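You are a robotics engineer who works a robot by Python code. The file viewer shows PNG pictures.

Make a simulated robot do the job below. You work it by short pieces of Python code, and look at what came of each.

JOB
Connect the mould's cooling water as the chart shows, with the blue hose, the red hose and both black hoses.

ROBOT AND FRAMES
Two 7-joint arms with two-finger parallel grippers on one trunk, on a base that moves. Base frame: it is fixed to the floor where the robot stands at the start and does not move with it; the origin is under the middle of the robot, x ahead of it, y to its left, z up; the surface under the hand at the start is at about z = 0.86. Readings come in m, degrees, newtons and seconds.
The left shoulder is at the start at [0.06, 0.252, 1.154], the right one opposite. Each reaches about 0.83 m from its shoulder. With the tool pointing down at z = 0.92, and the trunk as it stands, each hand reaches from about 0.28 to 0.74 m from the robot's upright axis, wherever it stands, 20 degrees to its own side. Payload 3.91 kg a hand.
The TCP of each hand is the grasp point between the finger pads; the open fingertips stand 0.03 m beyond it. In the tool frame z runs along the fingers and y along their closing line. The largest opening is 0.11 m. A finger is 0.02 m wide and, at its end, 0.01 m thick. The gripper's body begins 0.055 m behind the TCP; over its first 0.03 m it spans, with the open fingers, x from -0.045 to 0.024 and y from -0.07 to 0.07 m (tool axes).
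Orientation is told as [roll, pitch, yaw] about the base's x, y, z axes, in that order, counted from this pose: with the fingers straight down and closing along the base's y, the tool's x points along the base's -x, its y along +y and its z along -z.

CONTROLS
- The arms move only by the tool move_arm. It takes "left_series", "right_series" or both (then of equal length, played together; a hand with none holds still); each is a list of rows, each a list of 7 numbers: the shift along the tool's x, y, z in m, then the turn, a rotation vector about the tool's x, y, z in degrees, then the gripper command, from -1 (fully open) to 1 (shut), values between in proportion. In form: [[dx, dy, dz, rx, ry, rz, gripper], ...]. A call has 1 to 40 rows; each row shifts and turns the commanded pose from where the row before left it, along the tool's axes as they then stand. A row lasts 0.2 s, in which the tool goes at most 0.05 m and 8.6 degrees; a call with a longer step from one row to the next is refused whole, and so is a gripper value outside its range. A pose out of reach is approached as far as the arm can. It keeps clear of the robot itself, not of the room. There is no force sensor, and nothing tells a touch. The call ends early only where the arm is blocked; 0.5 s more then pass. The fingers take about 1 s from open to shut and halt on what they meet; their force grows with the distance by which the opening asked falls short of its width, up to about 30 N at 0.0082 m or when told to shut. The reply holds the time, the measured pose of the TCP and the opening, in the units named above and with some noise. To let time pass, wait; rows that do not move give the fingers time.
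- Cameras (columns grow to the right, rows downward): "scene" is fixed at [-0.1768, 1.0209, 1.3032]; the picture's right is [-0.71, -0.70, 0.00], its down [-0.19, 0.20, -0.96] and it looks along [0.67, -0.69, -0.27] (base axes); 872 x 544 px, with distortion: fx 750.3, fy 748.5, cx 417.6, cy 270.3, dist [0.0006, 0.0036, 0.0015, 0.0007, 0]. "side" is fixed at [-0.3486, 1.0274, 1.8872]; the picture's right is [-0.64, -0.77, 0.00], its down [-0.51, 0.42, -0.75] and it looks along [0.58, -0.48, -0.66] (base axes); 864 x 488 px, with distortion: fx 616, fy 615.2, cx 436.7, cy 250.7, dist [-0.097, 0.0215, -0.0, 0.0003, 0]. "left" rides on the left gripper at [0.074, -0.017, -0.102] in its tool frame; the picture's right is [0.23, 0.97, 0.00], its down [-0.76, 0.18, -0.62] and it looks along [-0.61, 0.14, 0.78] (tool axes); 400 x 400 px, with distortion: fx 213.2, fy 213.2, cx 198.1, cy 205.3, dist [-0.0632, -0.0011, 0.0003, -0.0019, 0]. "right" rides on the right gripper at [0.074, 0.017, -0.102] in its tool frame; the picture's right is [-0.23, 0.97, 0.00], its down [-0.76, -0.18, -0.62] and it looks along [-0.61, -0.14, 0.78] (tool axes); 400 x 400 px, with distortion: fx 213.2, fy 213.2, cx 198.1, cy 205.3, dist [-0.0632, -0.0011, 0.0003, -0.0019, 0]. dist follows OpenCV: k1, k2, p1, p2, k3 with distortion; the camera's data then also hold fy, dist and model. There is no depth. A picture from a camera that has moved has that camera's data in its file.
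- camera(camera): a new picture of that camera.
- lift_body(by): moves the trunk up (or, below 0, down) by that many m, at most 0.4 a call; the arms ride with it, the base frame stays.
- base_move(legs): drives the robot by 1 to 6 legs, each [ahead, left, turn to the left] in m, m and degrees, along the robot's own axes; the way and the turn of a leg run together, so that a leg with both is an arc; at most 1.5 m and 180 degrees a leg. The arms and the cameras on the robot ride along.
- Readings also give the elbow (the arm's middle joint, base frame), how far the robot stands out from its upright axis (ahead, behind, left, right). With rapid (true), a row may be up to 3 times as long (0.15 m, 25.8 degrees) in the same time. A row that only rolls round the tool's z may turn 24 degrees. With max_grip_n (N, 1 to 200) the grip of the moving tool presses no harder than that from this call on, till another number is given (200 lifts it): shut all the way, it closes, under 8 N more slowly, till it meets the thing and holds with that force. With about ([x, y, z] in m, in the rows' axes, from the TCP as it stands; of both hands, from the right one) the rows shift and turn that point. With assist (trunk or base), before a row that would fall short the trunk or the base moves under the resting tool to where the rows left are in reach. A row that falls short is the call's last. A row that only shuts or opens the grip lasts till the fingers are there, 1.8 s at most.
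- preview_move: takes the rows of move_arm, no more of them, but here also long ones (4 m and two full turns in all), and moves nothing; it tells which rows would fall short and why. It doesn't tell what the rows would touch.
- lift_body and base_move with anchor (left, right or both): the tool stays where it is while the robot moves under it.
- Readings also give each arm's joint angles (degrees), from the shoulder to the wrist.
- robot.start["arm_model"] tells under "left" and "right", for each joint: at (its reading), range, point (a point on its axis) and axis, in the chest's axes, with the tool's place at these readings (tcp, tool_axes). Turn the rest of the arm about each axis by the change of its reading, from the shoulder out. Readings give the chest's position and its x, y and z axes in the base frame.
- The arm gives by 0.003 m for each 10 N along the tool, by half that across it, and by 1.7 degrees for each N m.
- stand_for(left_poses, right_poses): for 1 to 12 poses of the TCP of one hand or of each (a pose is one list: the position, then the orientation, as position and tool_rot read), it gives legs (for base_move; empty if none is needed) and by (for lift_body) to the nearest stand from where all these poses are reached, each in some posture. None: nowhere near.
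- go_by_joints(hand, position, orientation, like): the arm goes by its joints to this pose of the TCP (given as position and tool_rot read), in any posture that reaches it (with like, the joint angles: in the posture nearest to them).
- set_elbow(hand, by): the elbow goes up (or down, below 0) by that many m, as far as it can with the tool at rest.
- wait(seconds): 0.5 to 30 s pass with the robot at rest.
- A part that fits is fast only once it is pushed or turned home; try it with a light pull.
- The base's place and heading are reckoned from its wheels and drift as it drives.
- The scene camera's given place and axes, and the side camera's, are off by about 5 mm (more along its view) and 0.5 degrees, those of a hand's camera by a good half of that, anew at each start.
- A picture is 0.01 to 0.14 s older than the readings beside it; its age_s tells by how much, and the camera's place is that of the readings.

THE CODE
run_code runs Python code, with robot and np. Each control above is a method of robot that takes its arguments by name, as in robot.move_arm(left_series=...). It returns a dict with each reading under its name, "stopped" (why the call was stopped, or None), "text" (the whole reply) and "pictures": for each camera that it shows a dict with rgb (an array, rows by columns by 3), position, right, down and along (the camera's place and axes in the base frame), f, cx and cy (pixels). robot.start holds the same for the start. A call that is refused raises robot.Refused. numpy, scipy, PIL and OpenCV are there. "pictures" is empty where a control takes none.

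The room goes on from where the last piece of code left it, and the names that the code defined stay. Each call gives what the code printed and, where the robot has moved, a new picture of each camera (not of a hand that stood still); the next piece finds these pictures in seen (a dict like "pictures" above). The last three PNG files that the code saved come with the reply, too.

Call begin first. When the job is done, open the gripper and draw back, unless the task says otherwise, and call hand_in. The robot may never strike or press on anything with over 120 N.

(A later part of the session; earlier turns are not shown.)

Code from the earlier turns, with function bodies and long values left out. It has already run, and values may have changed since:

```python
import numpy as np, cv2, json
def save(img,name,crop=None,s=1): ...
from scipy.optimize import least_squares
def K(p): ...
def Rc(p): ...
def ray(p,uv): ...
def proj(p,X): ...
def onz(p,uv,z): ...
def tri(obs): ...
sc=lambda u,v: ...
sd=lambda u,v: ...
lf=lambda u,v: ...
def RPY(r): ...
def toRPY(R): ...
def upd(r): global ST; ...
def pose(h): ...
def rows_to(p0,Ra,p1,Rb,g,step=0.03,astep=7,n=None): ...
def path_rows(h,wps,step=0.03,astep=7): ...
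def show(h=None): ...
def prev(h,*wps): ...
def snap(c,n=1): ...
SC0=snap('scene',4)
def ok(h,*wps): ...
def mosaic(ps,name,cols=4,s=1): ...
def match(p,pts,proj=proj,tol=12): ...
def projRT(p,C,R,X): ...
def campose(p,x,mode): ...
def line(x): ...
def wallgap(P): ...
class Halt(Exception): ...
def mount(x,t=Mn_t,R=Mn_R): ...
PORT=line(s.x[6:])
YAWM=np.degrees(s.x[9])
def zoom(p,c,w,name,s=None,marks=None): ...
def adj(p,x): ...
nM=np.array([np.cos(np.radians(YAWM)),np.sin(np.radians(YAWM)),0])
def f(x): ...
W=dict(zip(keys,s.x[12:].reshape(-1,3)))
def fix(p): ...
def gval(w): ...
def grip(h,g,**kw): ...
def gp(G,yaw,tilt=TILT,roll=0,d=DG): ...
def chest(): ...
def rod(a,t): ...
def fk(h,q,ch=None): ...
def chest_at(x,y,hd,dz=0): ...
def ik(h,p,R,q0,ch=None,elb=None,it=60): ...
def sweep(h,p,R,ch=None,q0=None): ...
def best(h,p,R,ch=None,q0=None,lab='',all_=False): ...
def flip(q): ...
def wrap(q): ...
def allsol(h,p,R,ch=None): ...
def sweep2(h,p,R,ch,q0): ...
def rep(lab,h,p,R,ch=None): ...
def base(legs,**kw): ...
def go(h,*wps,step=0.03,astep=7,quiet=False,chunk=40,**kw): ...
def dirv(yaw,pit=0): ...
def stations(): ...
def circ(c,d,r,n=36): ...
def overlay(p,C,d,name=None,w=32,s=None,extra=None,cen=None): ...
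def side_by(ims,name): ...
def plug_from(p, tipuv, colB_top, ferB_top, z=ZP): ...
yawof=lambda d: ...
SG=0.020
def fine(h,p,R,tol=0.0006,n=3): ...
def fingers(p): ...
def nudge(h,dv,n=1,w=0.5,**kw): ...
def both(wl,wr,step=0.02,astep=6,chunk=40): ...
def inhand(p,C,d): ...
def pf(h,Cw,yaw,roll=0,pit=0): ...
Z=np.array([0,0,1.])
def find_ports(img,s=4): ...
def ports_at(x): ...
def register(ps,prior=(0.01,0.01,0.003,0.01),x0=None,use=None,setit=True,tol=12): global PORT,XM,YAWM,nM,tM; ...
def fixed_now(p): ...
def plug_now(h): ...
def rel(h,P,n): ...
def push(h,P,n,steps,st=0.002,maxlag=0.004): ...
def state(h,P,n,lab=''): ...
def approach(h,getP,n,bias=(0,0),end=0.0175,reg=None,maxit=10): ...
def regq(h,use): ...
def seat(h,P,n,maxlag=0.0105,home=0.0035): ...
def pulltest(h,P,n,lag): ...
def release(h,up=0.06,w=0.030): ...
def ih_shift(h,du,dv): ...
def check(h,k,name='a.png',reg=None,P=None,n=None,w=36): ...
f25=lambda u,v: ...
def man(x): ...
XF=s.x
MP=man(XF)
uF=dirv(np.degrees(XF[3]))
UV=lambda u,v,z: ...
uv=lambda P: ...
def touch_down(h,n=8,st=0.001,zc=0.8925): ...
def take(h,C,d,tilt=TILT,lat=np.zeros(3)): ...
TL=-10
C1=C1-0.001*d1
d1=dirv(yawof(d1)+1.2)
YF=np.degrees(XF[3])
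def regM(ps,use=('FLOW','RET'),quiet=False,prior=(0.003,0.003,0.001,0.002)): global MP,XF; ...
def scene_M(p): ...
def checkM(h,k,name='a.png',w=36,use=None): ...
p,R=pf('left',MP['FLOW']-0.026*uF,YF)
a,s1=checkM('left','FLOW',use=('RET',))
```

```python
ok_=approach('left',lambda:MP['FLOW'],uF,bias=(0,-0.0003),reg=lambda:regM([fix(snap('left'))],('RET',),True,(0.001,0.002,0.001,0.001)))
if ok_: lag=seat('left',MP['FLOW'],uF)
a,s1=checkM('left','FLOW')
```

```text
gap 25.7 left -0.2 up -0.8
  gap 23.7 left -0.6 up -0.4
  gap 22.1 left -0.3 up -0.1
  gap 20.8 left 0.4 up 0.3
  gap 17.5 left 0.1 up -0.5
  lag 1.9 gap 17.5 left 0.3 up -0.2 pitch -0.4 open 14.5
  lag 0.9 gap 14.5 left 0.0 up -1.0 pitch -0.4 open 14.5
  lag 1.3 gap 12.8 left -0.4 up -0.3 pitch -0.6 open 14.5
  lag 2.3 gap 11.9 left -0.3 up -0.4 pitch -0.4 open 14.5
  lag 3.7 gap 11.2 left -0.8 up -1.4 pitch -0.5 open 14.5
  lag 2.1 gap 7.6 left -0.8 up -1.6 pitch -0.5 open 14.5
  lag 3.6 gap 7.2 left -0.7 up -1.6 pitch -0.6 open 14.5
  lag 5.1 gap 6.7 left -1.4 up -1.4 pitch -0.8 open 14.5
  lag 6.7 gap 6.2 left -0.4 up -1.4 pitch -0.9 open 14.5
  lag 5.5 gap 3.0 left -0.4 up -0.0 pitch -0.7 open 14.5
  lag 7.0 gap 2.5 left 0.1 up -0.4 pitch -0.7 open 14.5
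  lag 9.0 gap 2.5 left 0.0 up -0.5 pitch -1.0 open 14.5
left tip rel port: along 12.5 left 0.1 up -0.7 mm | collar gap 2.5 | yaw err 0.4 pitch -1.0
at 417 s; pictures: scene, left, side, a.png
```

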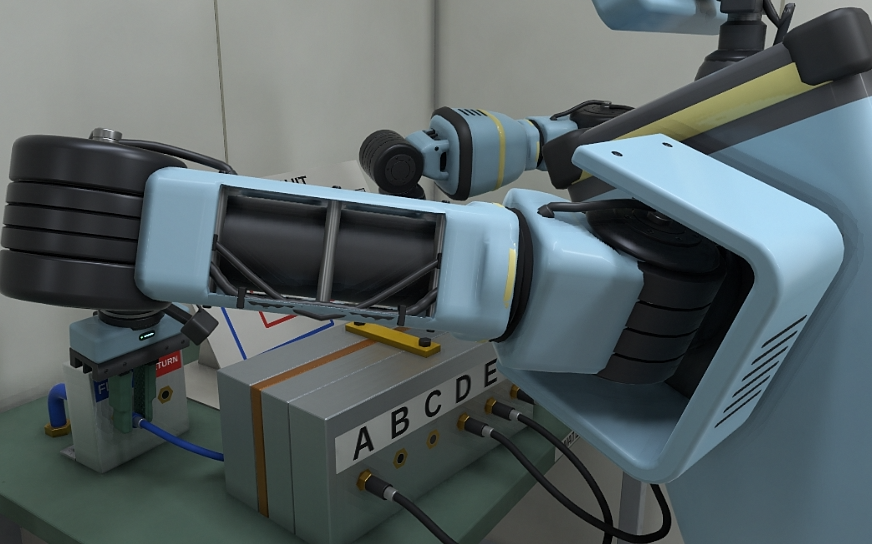

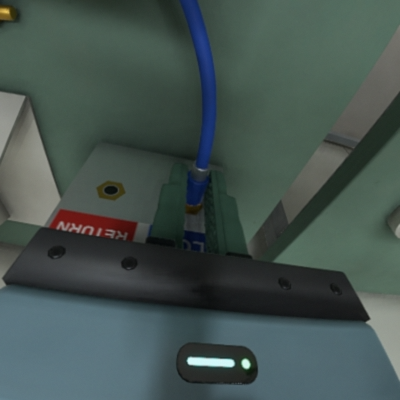

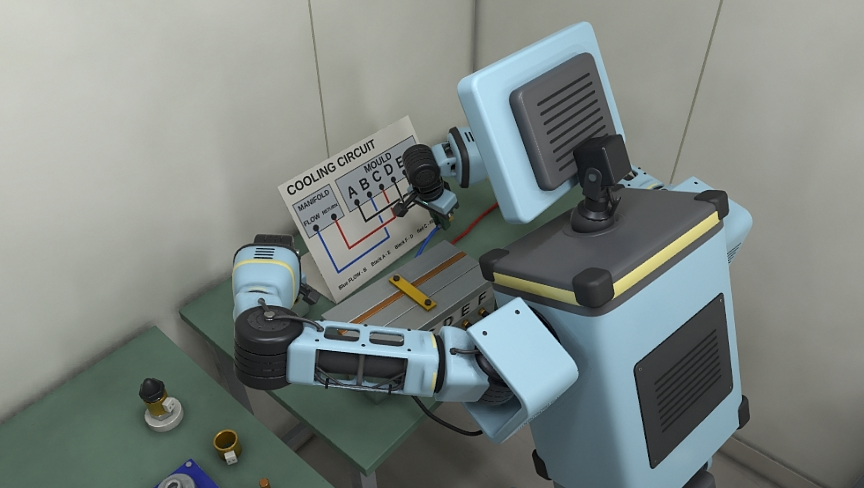

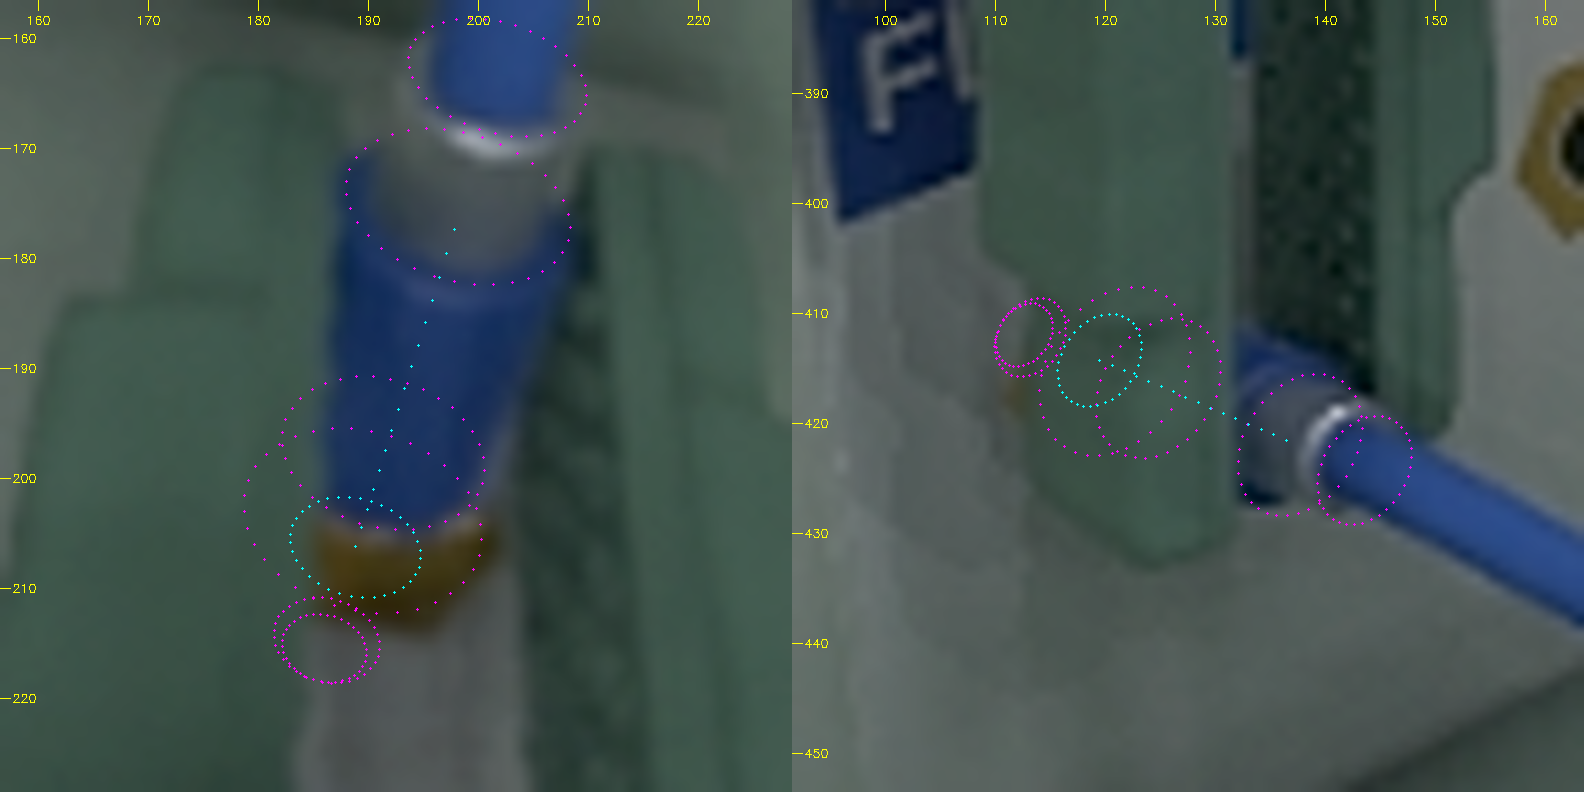

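```python
if not pulltest('left',MP['FLOW'],uF,lag): raise Halt('out')
release('left');go('left',([0.52,0.72,1.08],[0,-5,10]),([0.53,0.70,1.16],[0,0,10]),step=0.02)
s1=scene_M(snap('scene',3));overlay(s1,MP['FLOW'],uF,'a.png',w=36)
go('right',gp([0.535,0.31,1.04],-78),gp([0.50,0.345,1.11],-70),gp([0.43,0.36,1.12],-60),step=0.015,astep=4,chunk=4)
a=fix(snap('left',2));save(a['rgb'],'b.png',None,2)
```

```text
home gap 2.5 left 0.0 up -0.5 pitch -1.0 open 14.5
  neutral gap 2.5 left 0.2 up -0.6 pitch 0.0 open 14.5
  pull 4mm gap 1.3 left -0.2 up -1.4 pitch 0.6 open 14.5
  neutral gap 1.4 left -0.3 up -1.4 pitch 0.1 open 14.5
held
left opening 0.0305
left [0.532, 0.7198, 1.0011] [0.0, -9.8, 10.6] open 0.0305 q [141.0, 58.8, -118.9, 97.6, -85.0, 75.3, -133.7] elb [0.2345, 0.8604, 1.226]
left [0.5315, 0.6986, 1.1612] [0.1, -0.1, 10.1] open 0.0305 q [150.6, 48.2, -112.0, 80.0, -68.2, 99.4, -141.2] elb [0.251, 0.821, 1.2883]
right [0.4259, 0.3697, 1.1444] [0.0, -20.3, -59.9] open 0.0143 q [147.5, -1.2, -96.7, 85.7, 110.8, -102.4, 143.0] elb [0.3339, 0.1222, 1.3277]
at 432 s; pictures: scene, right, left, side, a.png, b.png
```

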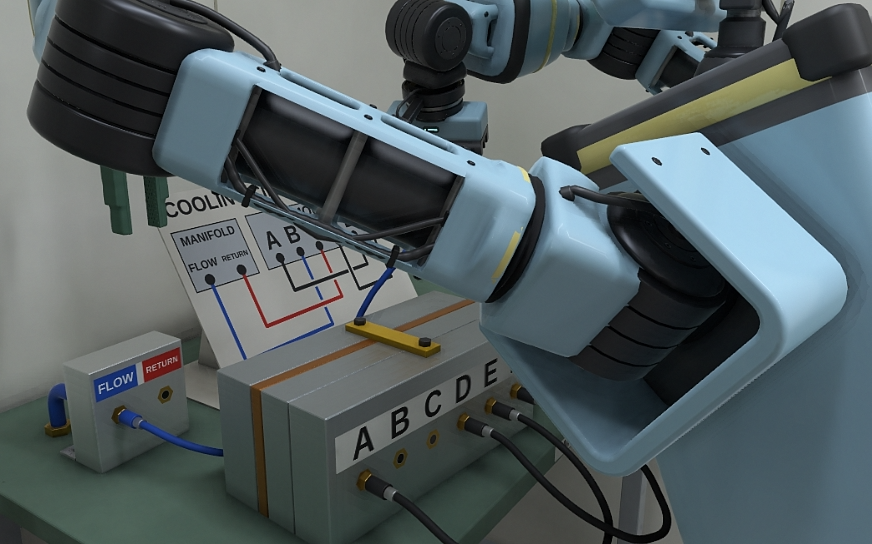

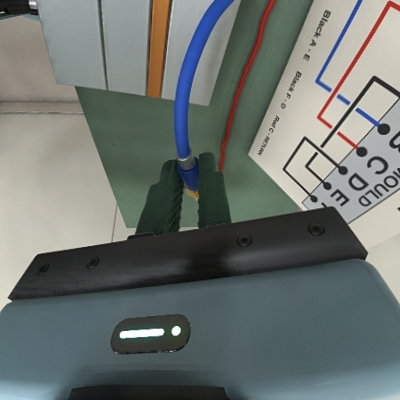

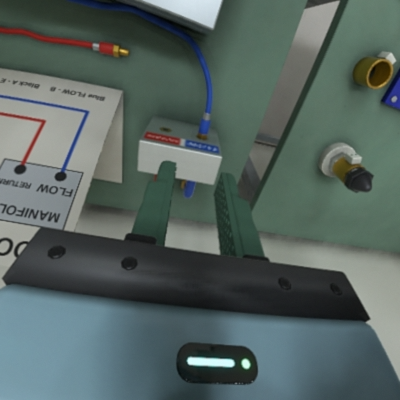

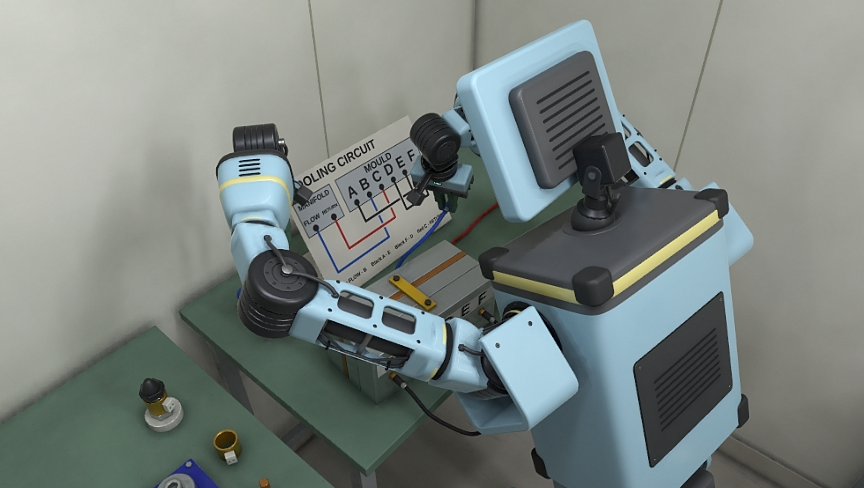

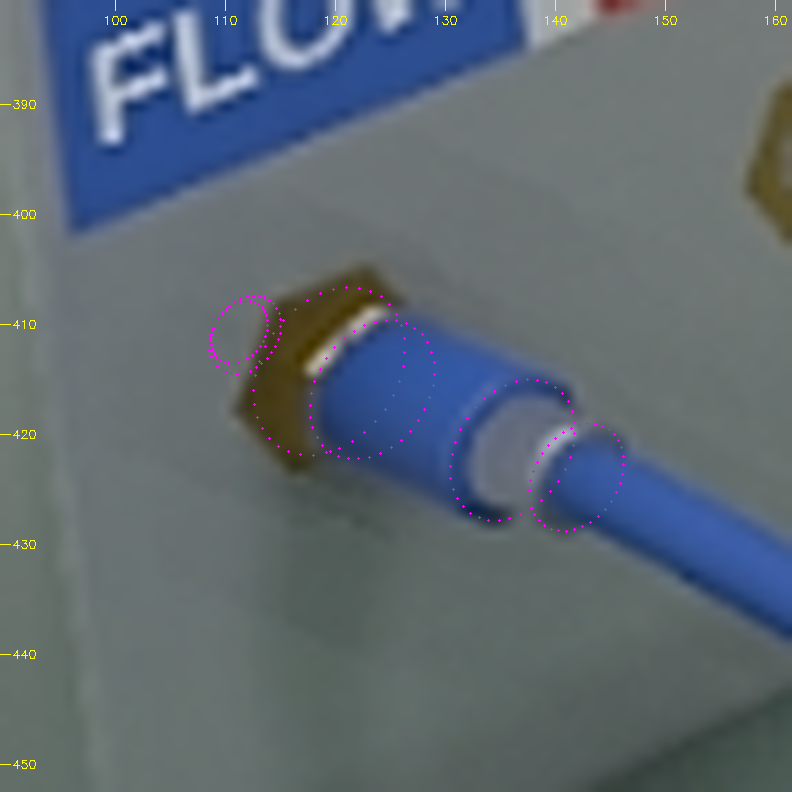

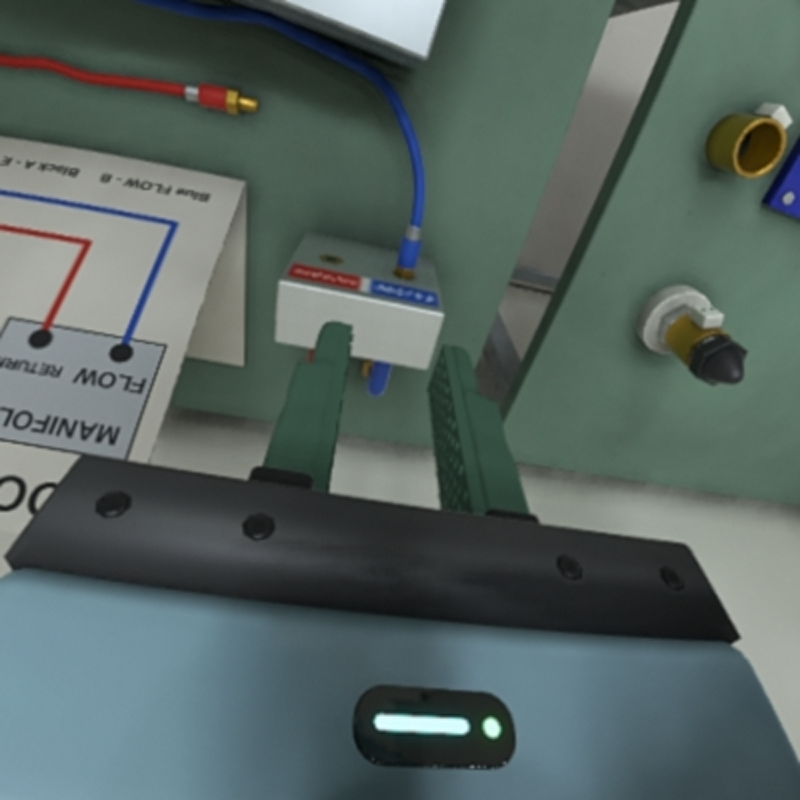

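```python
w=[gp([0.44,0.38,1.18],-50)]
prev('right',*w)
go('right',*w,step=0.015,astep=4)
base([[-0.07,0.08,0]]);show();print(plug_now('right')[0])
a=fix(snap('left',2));save(a['rgb'],'b.png',None,2)
```

```text
every row is in reach
right [0.4343, 0.386, 1.2046] [-0.2, -19.9, -50.1] open 0.0143 q [150.4, -3.7, -91.8, 76.7, 110.0, -107.0, 128.6] elb [0.3237, 0.1381, 1.342]
base [-0.0814, 0.4199, 0.1] chest [-0.0364, 0.4198, 1.1627] out [0.589, 0.284, 0.557, 0.31]
left [0.4584, 0.7823, 1.1608] [0.0, -0.1, 10.2] open 0.0305 q [151.8, 48.0, -113.1, 79.9, -67.6, 99.2, -141.4] elb [0.1776, 0.9005, 1.2898]
right [0.3626, 0.4691, 1.2051] [-0.2, -19.9, -50.1] open 0.0143 q [150.4, -3.7, -91.8, 76.7, 110.0, -107.0, 128.7] elb [0.2542, 0.2198, 1.3446]
[0.3811 0.4464 1.1805]
at 436 s; pictures: scene, right, left, side, b.png
```

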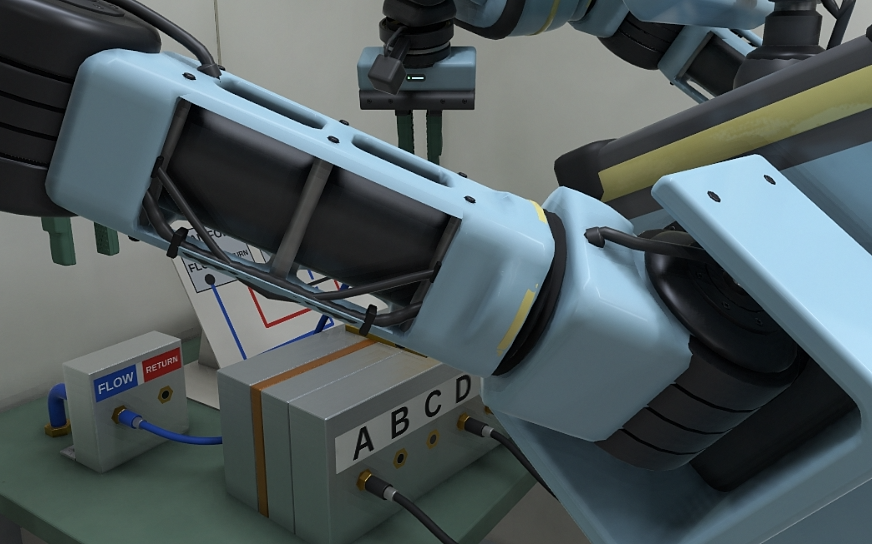

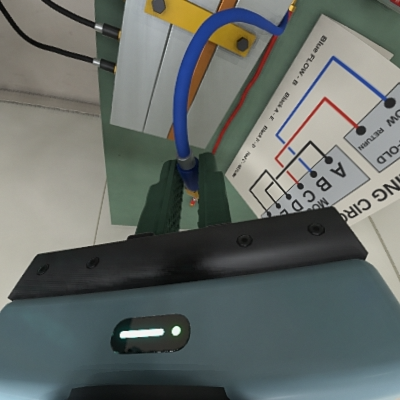

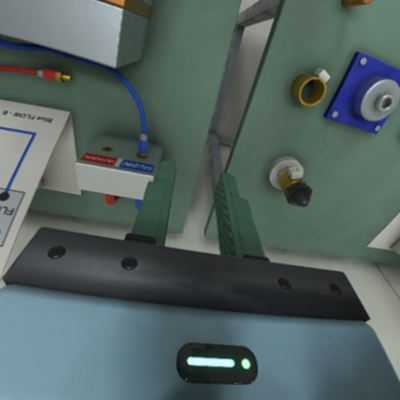

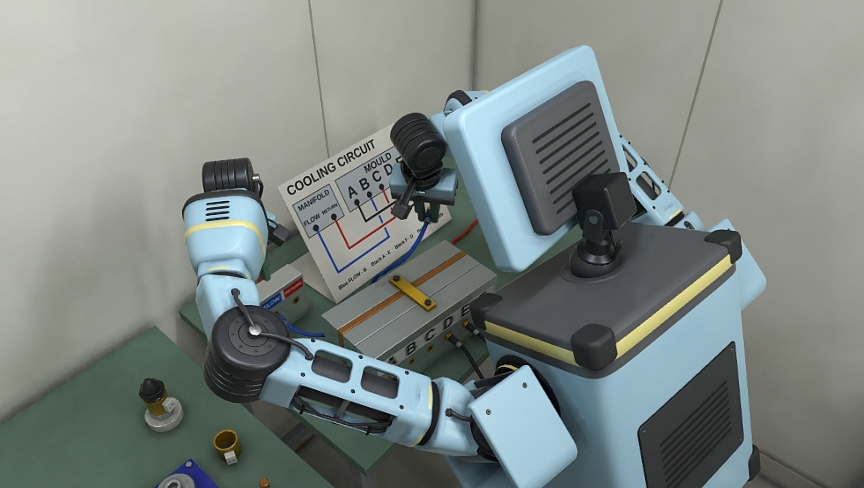

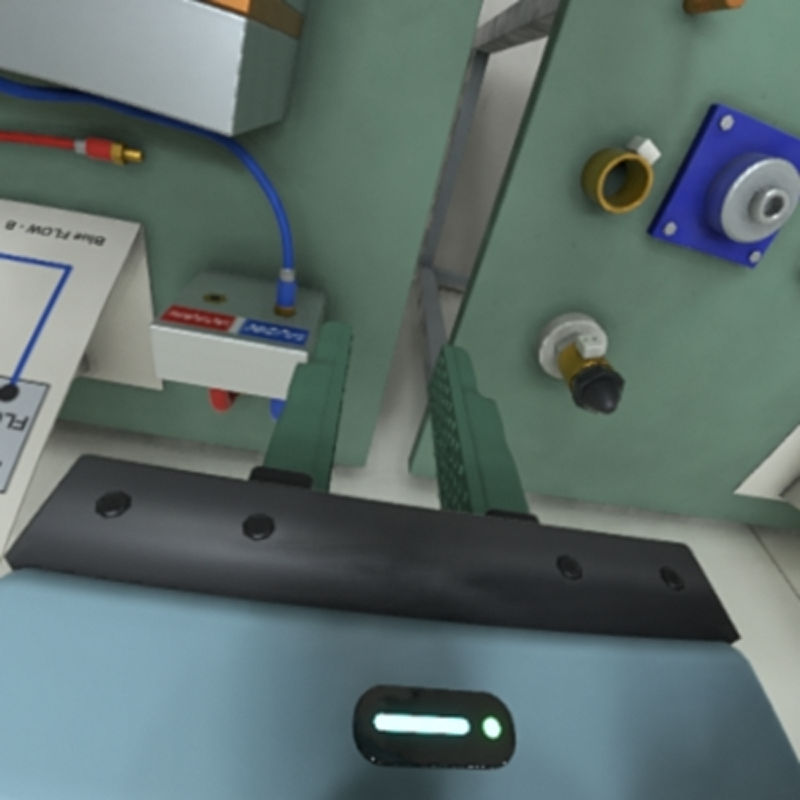

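```python
go('left',([0.46,0.74,1.16],[0,0,10]))
base([[-0.07,0.05,0]]);print(plug_now('right')[0])
a=fix(snap('left',2));b=fix(snap('right',2));side_by([a['rgb'],b['rgb'],cv2.resize(snap('side')['rgb'][150:420,230:530],(444,400))],'a.png')
w=[gp([0.27,0.55,1.17],-50)];prev('right',*w)
go('right',*w,step=0.01,astep=4,chunk=3)
```

```text
left [0.4592, 0.7401, 1.1617] [0.0, -0.1, 10.2] open 0.0305 q [150.7, 44.6, -111.3, 81.9, -66.3, 98.1, -135.9] elb [0.192, 0.8849, 1.2953]
base [-0.1508, 0.47, 0.3] chest [-0.1079, 0.4689, 1.1629] out [0.591, 0.285, 0.542, 0.31]
[0.312  0.4957 1.1813]
every row is in reach
right [0.2628, 0.5576, 1.1934] [-0.2, -19.9, -50.1] open 0.0143 q [150.4, -9.4, -90.4, 75.3, 111.2, -106.8, 133.4] elb [0.1763, 0.3027, 1.3402]
at 441 s; pictures: scene, right, left, side, a.png
```

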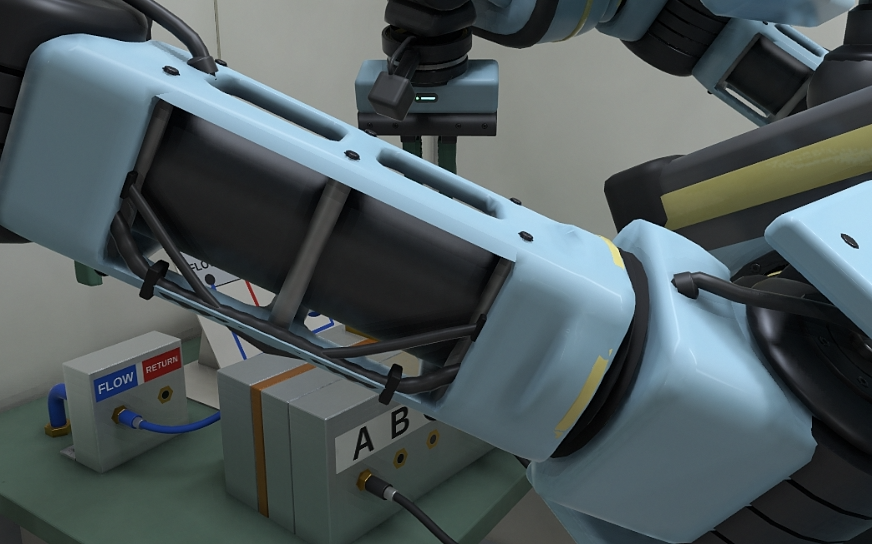

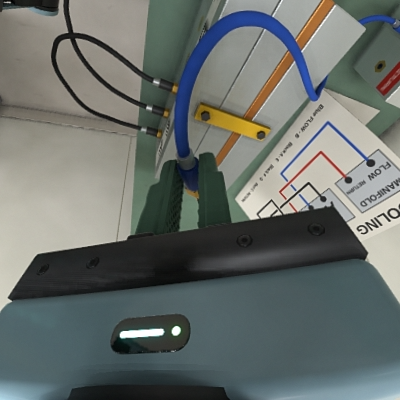

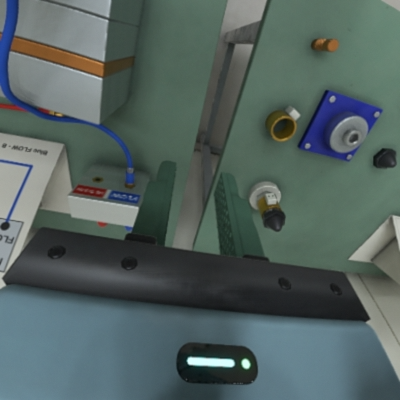

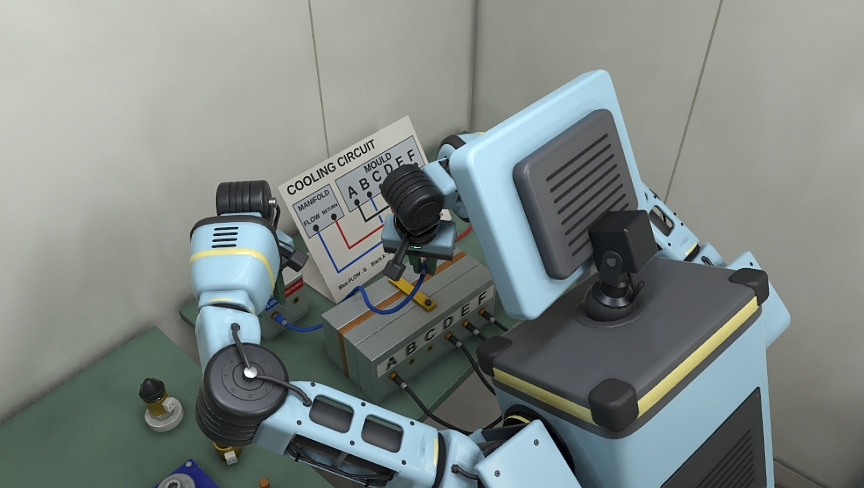

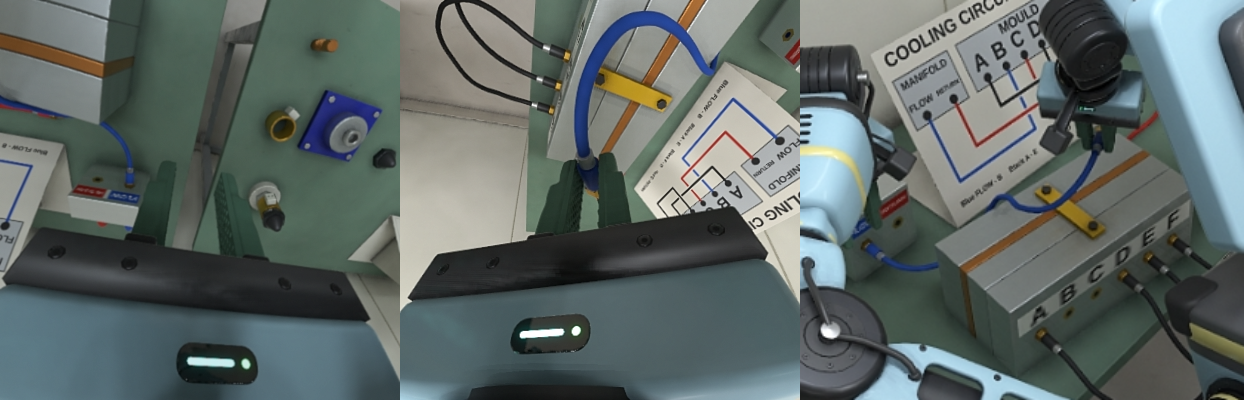

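```python
go('left',([0.40,0.76,1.16],[0,0,10]))
base([[-0.03,0.05,0]]);print(plug_now('right')[0])
ims=[cv2.resize(snap('side')['rgb'][150:420,230:530],(444,400)),snap('right')['rgb']]
base([[-0.035,0.0,0]]);print(plug_now('right')[0])
ims+=[cv2.resize(snap('side')['rgb'][150:420,230:530],(444,400)),snap('right')['rgb']]
side_by(ims,'a.png');show()
b=fix(snap('right',3));overlay(b,*plug_now('right'),'b.png',w=40);
```

```text
left [0.4, 0.7605, 1.16] [-0.1, -0.1, 10.1] open 0.0305 q [149.1, 40.3, -110.1, 79.4, -65.7, 97.4, -134.0] elb [0.1382, 0.9133, 1.2982]
base [-0.1772, 0.5189, 0.5] chest [-0.1359, 0.5199, 1.1616] out [0.604, 0.284, 0.522, 0.316]
[0.2524 0.5842 1.1689]
base [-0.2131, 0.5196, 0.5] chest [-0.1703, 0.5196, 1.1631] out [0.605, 0.283, 0.522, 0.315]
[0.2187 0.5854 1.168 ]
left [0.3376, 0.812, 1.1592] [0.0, -0.1, 10.3] open 0.0305 q [149.1, 40.3, -110.1, 79.4, -65.7, 97.4, -134.0] elb [0.0727, 0.9667, 1.2958]
right [0.2002, 0.608, 1.1927] [-0.2, -19.7, -49.9] open 0.0143 q [150.4, -9.4, -90.4, 75.3, 111.2, -106.8, 133.4] elb [0.1106, 0.3564, 1.345]
at 446 s; pictures: scene, right, left, side, a.png, b.png
```

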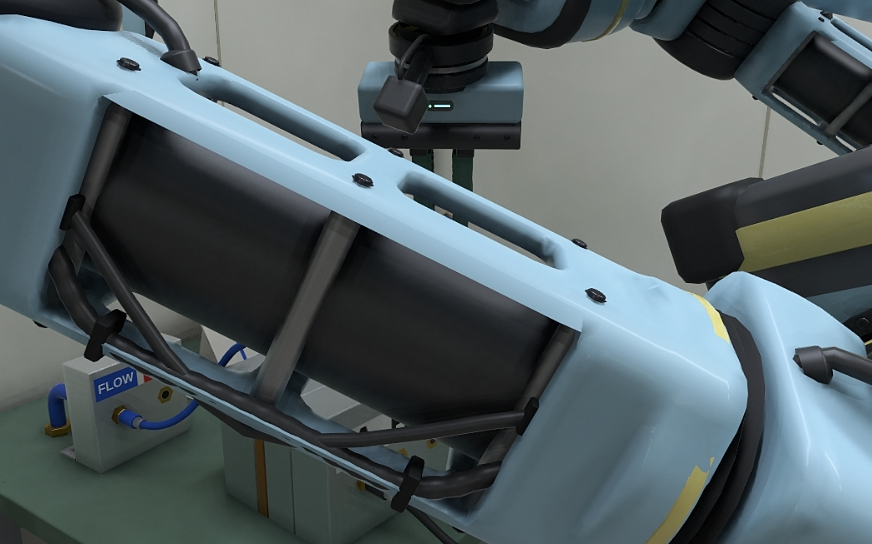

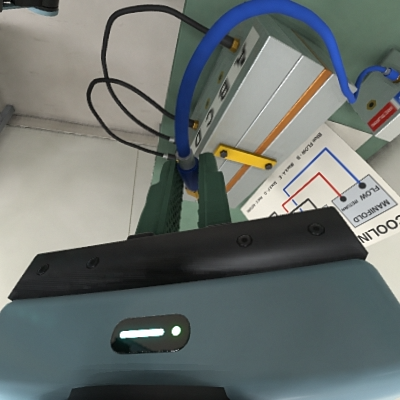

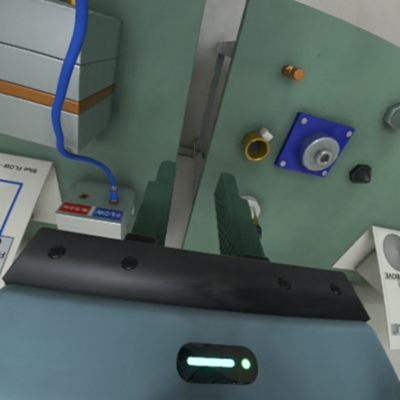

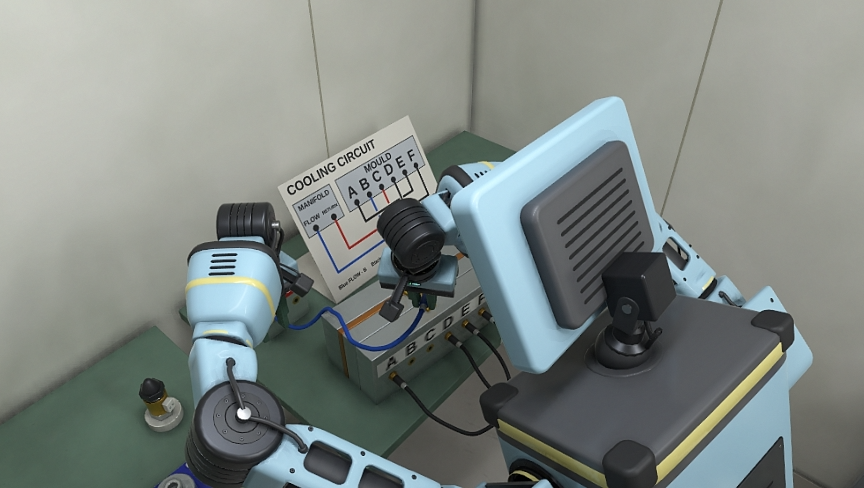

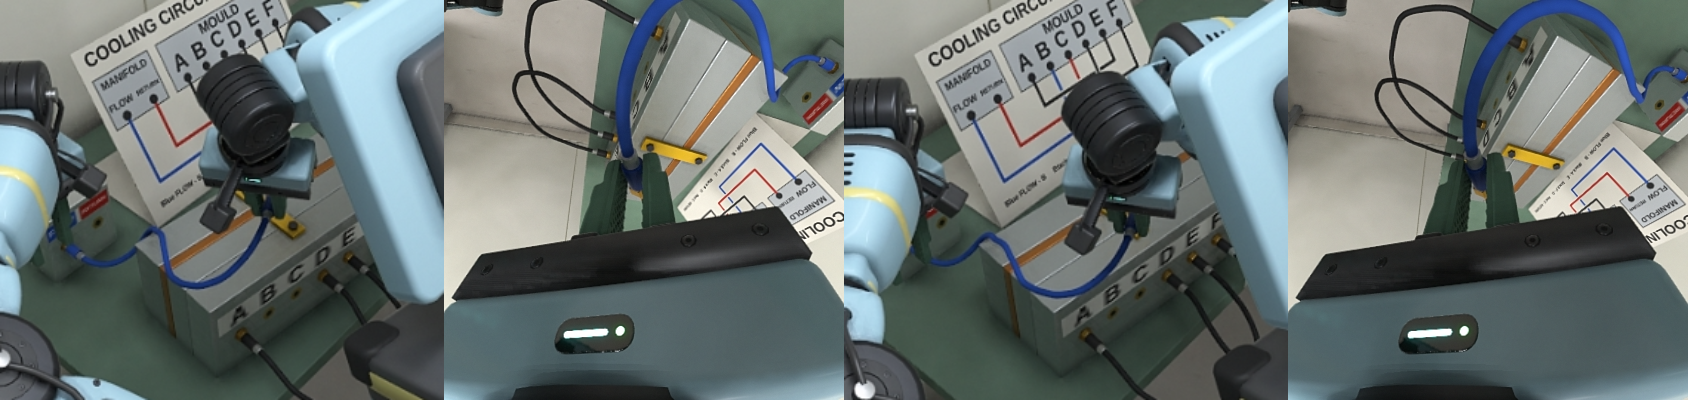

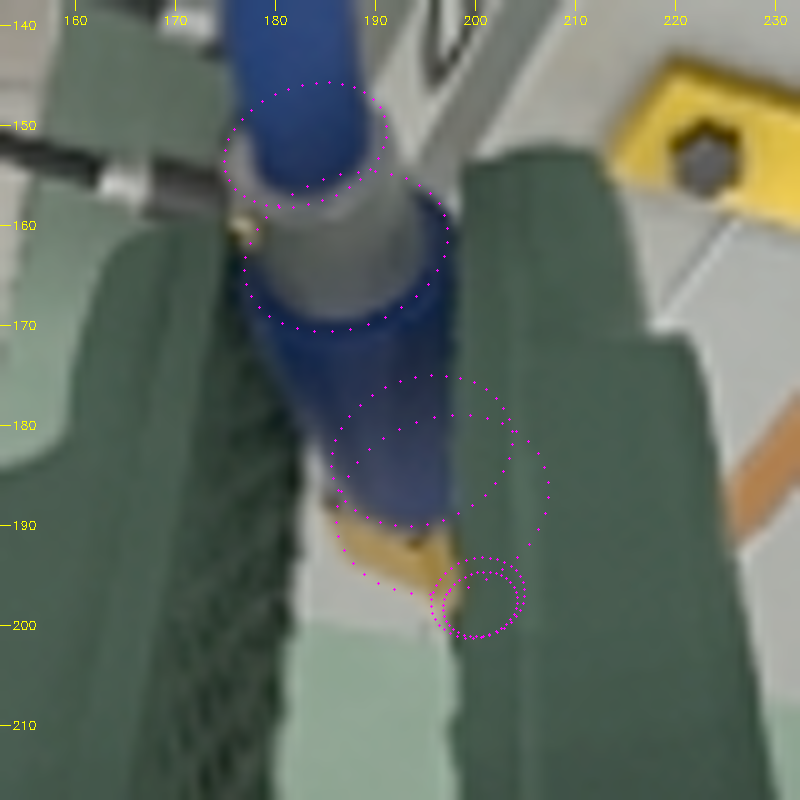

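```python
w=[gp([0.19,0.635,1.14],-50),gp([0.19,0.64,1.06],-45)];prev('right',*w)
ims=[]
for x in w:
    if ok('right',x):
        go('right',x,step=0.012,astep=4,chunk=3)
        ims+=[cv2.resize(snap('side')['rgb'][150:420,230:530],(444,400)),snap('left')['rgb']]
side_by(ims,'a.png')
```

```text
right hand would fall short: row 1, 2 (row 1: the arm would meet the robot's body; short by 0.041 m and 0.0 degrees; the last pose is in reach with the trunk moved by 0.05 m; with assist the robot looks for a place from which the rows are in reach)
Traceback (most recent call last):
  File "code68", line 8, in <module>
    side_by(ims,'a.png')
    ~~~~~~~^^^^^^^^^^^^^
  File "code29", line 20, in side_by
    H=max(i.shape[0] for i in ims);Image.fromarray(np.hstack([np.pad(i,((0,H-i.shape[0]),(0,0),(0,0))) for i in ims])).save(name)
ValueError: max() iterable argument is empty
at 446 s; pictures: scene, side
```

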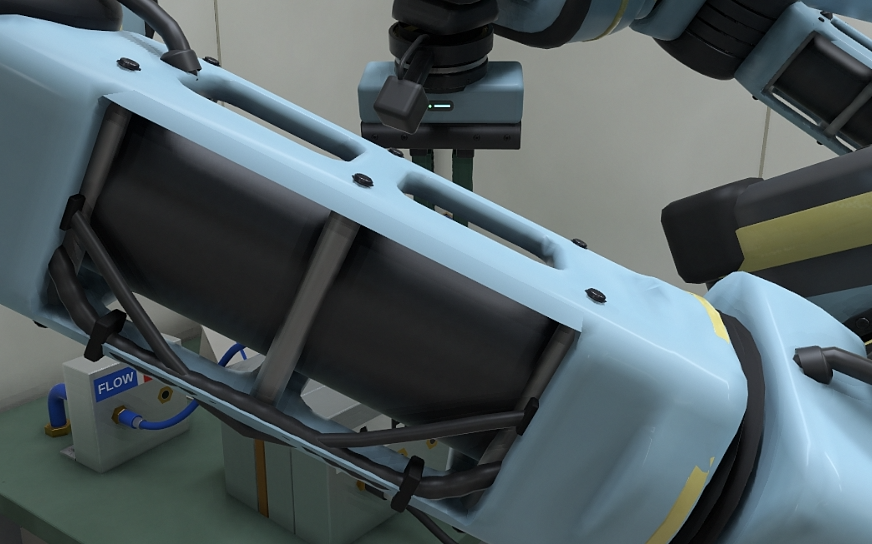

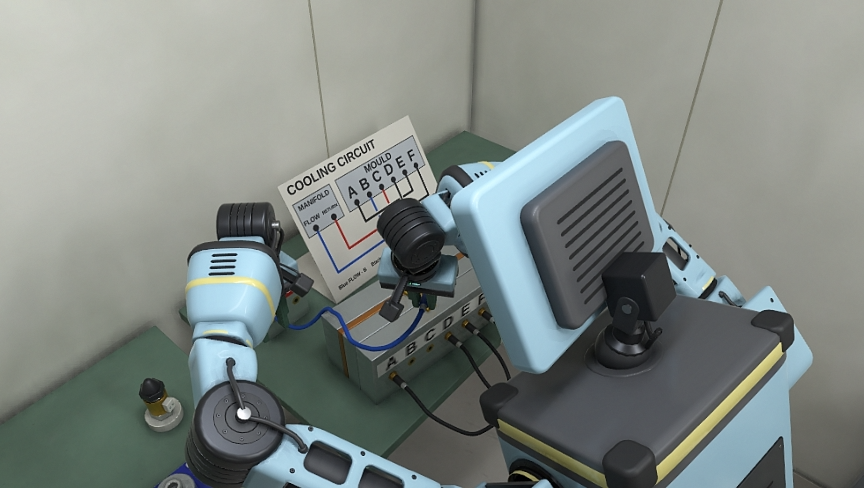

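```python
base([[-0.025,0.045,0]]);print(plug_now('right')[0])
ims=[cv2.resize(snap('side')['rgb'][150:420,230:530],(444,400)),snap('left')['rgb']]
w=[gp([0.19,0.64,1.08],-45)];prev('right',*w)
if ok('right',*w):
    go('right',*w,step=0.012,astep=4,chunk=3)
    ims+=[cv2.resize(snap('side')['rgb'][150:420,230:530],(444,400)),snap('left')['rgb']]
side_by(ims,'a.png')
```

```text
base [-0.2388, 0.5647, 0.6] chest [-0.1967, 0.5645, 1.1622] out [0.603, 0.284, 0.523, 0.315]
[0.1919 0.6298 1.1686]
every row is in reach
right [0.1853, 0.6462, 1.1058] [-0.2, -20.0, -44.6] open 0.0143 q [142.7, -7.4, -95.9, 85.3, 104.3, -97.9, 134.5] elb [0.1127, 0.386, 1.3063]
at 451 s; pictures: scene, right, left, side, a.png
```

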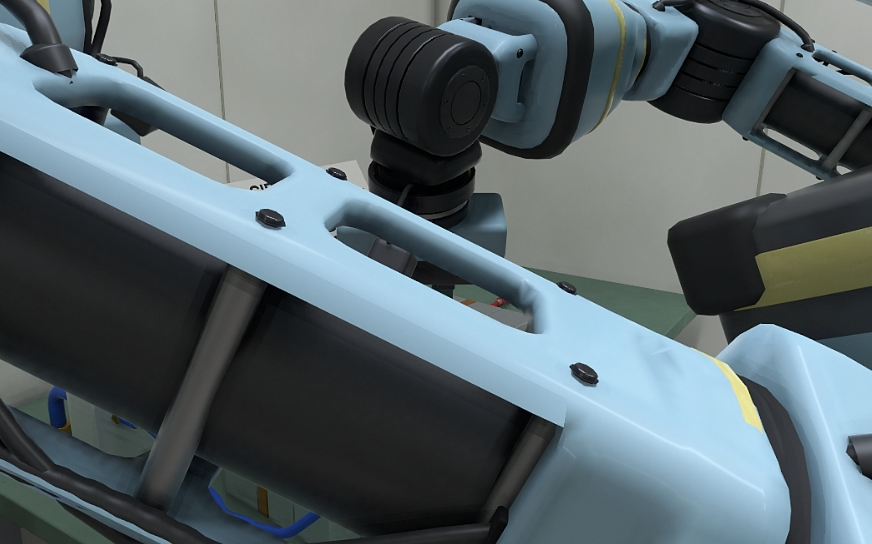

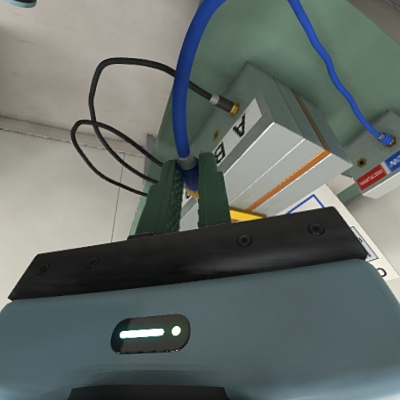

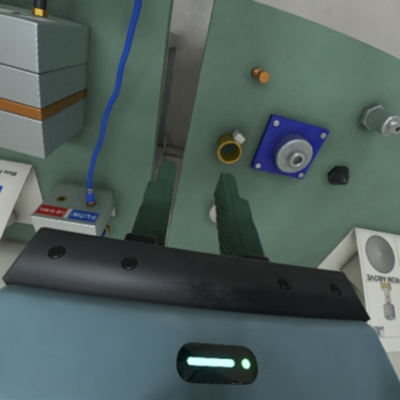

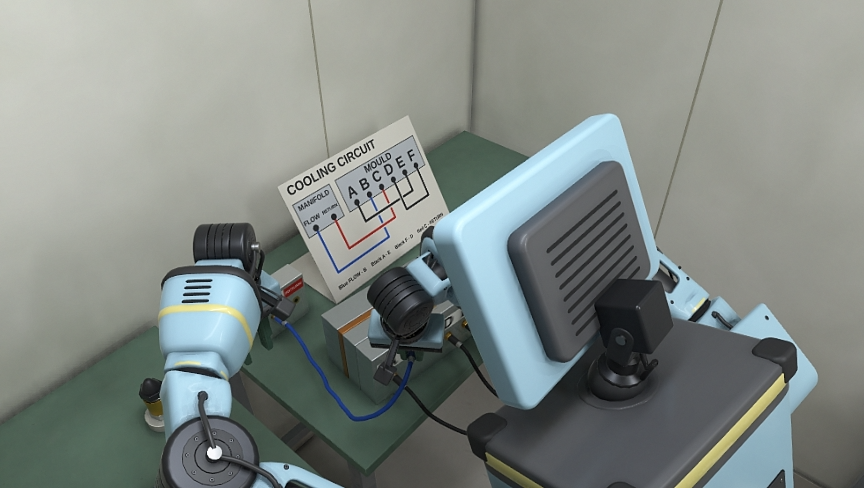

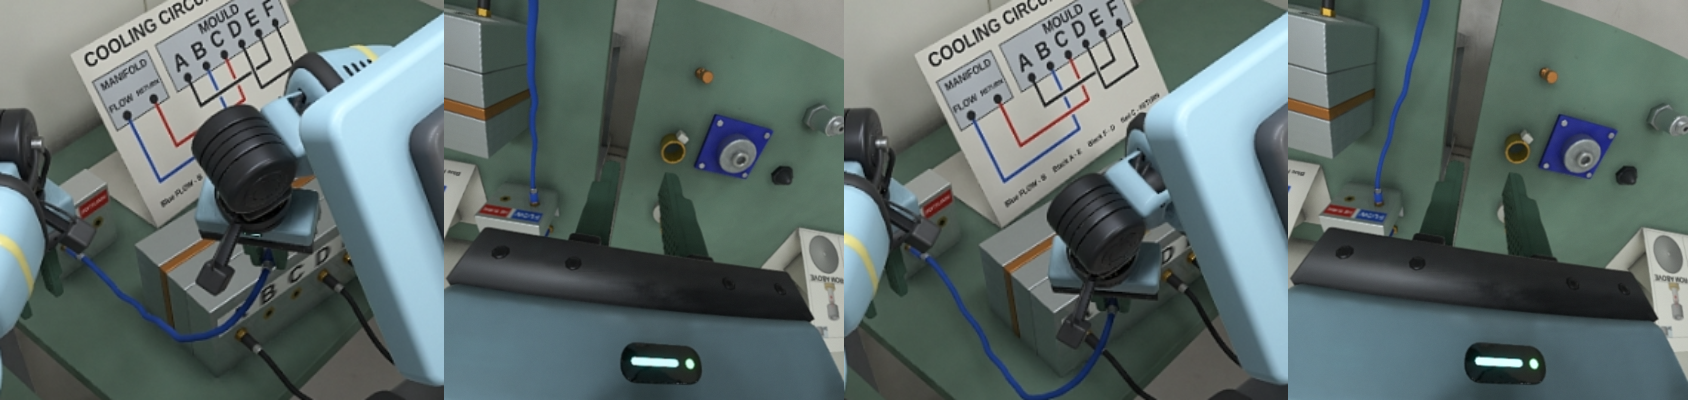

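```python
w=[gp([0.21,0.63,1.02],-20)];prev('right',*w)
go('right',*w,step=0.012,astep=4)
base([[0.0,-0.06,0]])
base([[0.02,-0.06,0]],anchor='right');show()
go('left',([0.38,0.66,1.17],[0,0,10]))
p,R=pf('right',PORT['B']-0.05*nM+0.035*Z,YAWM);prev('right',(p,R))
go('right',(p,R),step=0.012,astep=4)
b=fix(snap('right',3));save(b['rgb'],'a.png',None,2.5);print(match(b,PORT),proj(b,[PORT['B'],PORT['C']]))
```

```text
every row is in reach
right [0.2021, 0.6311, 1.0444] [0.1, -20.3, -20.5] open 0.0143 q [136.2, -1.0, -99.0, 96.6, 91.9, -87.8, 116.8] elb [0.1326, 0.3489, 1.269]
base [-0.241, 0.5036, 0.1] chest [-0.1969, 0.5034, 1.1639] out [0.603, 0.284, 0.522, 0.309]
base [-0.217, 0.4558, 0.3] chest [-0.1781, 0.4515, 1.1633] out [0.604, 0.284, 0.522, 0.316]
left [0.3314, 0.7434, 1.1613] [0.0, -0.1, 10.2] open 0.0305 q [148.9, 40.3, -110.2, 79.4, -65.7, 97.3, -134.0] elb [0.0692, 0.9008, 1.2958]
right [0.2029, 0.5704, 1.0438] [0.1, -20.3, -20.5] open 0.0143 q [135.4, -9.8, -97.4, 89.1, 92.5, -89.4, 118.2] elb [0.1433, 0.2877, 1.2634]
left [0.381, 0.6608, 1.1676] [0.0, -0.1, 10.2] open 0.0305 q [143.9, 23.9, -107.1, 61.8, -64.7, 98.4, -134.4] elb [0.1178, 0.8152, 1.2987]
every row is in reach
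right [0.207, 0.5678, 0.9784] [-0.2, -20.1, 4.1] open 0.0143 q [128.4, -5.6, -101.9, 96.2, 81.9, -78.5, 99.7] elb [0.1606, 0.2612, 1.2251]
{} [[203.3061 188.7833]
 [159.0979 196.9844]]
at 462 s; pictures: scene, right, left, side, a.png
```

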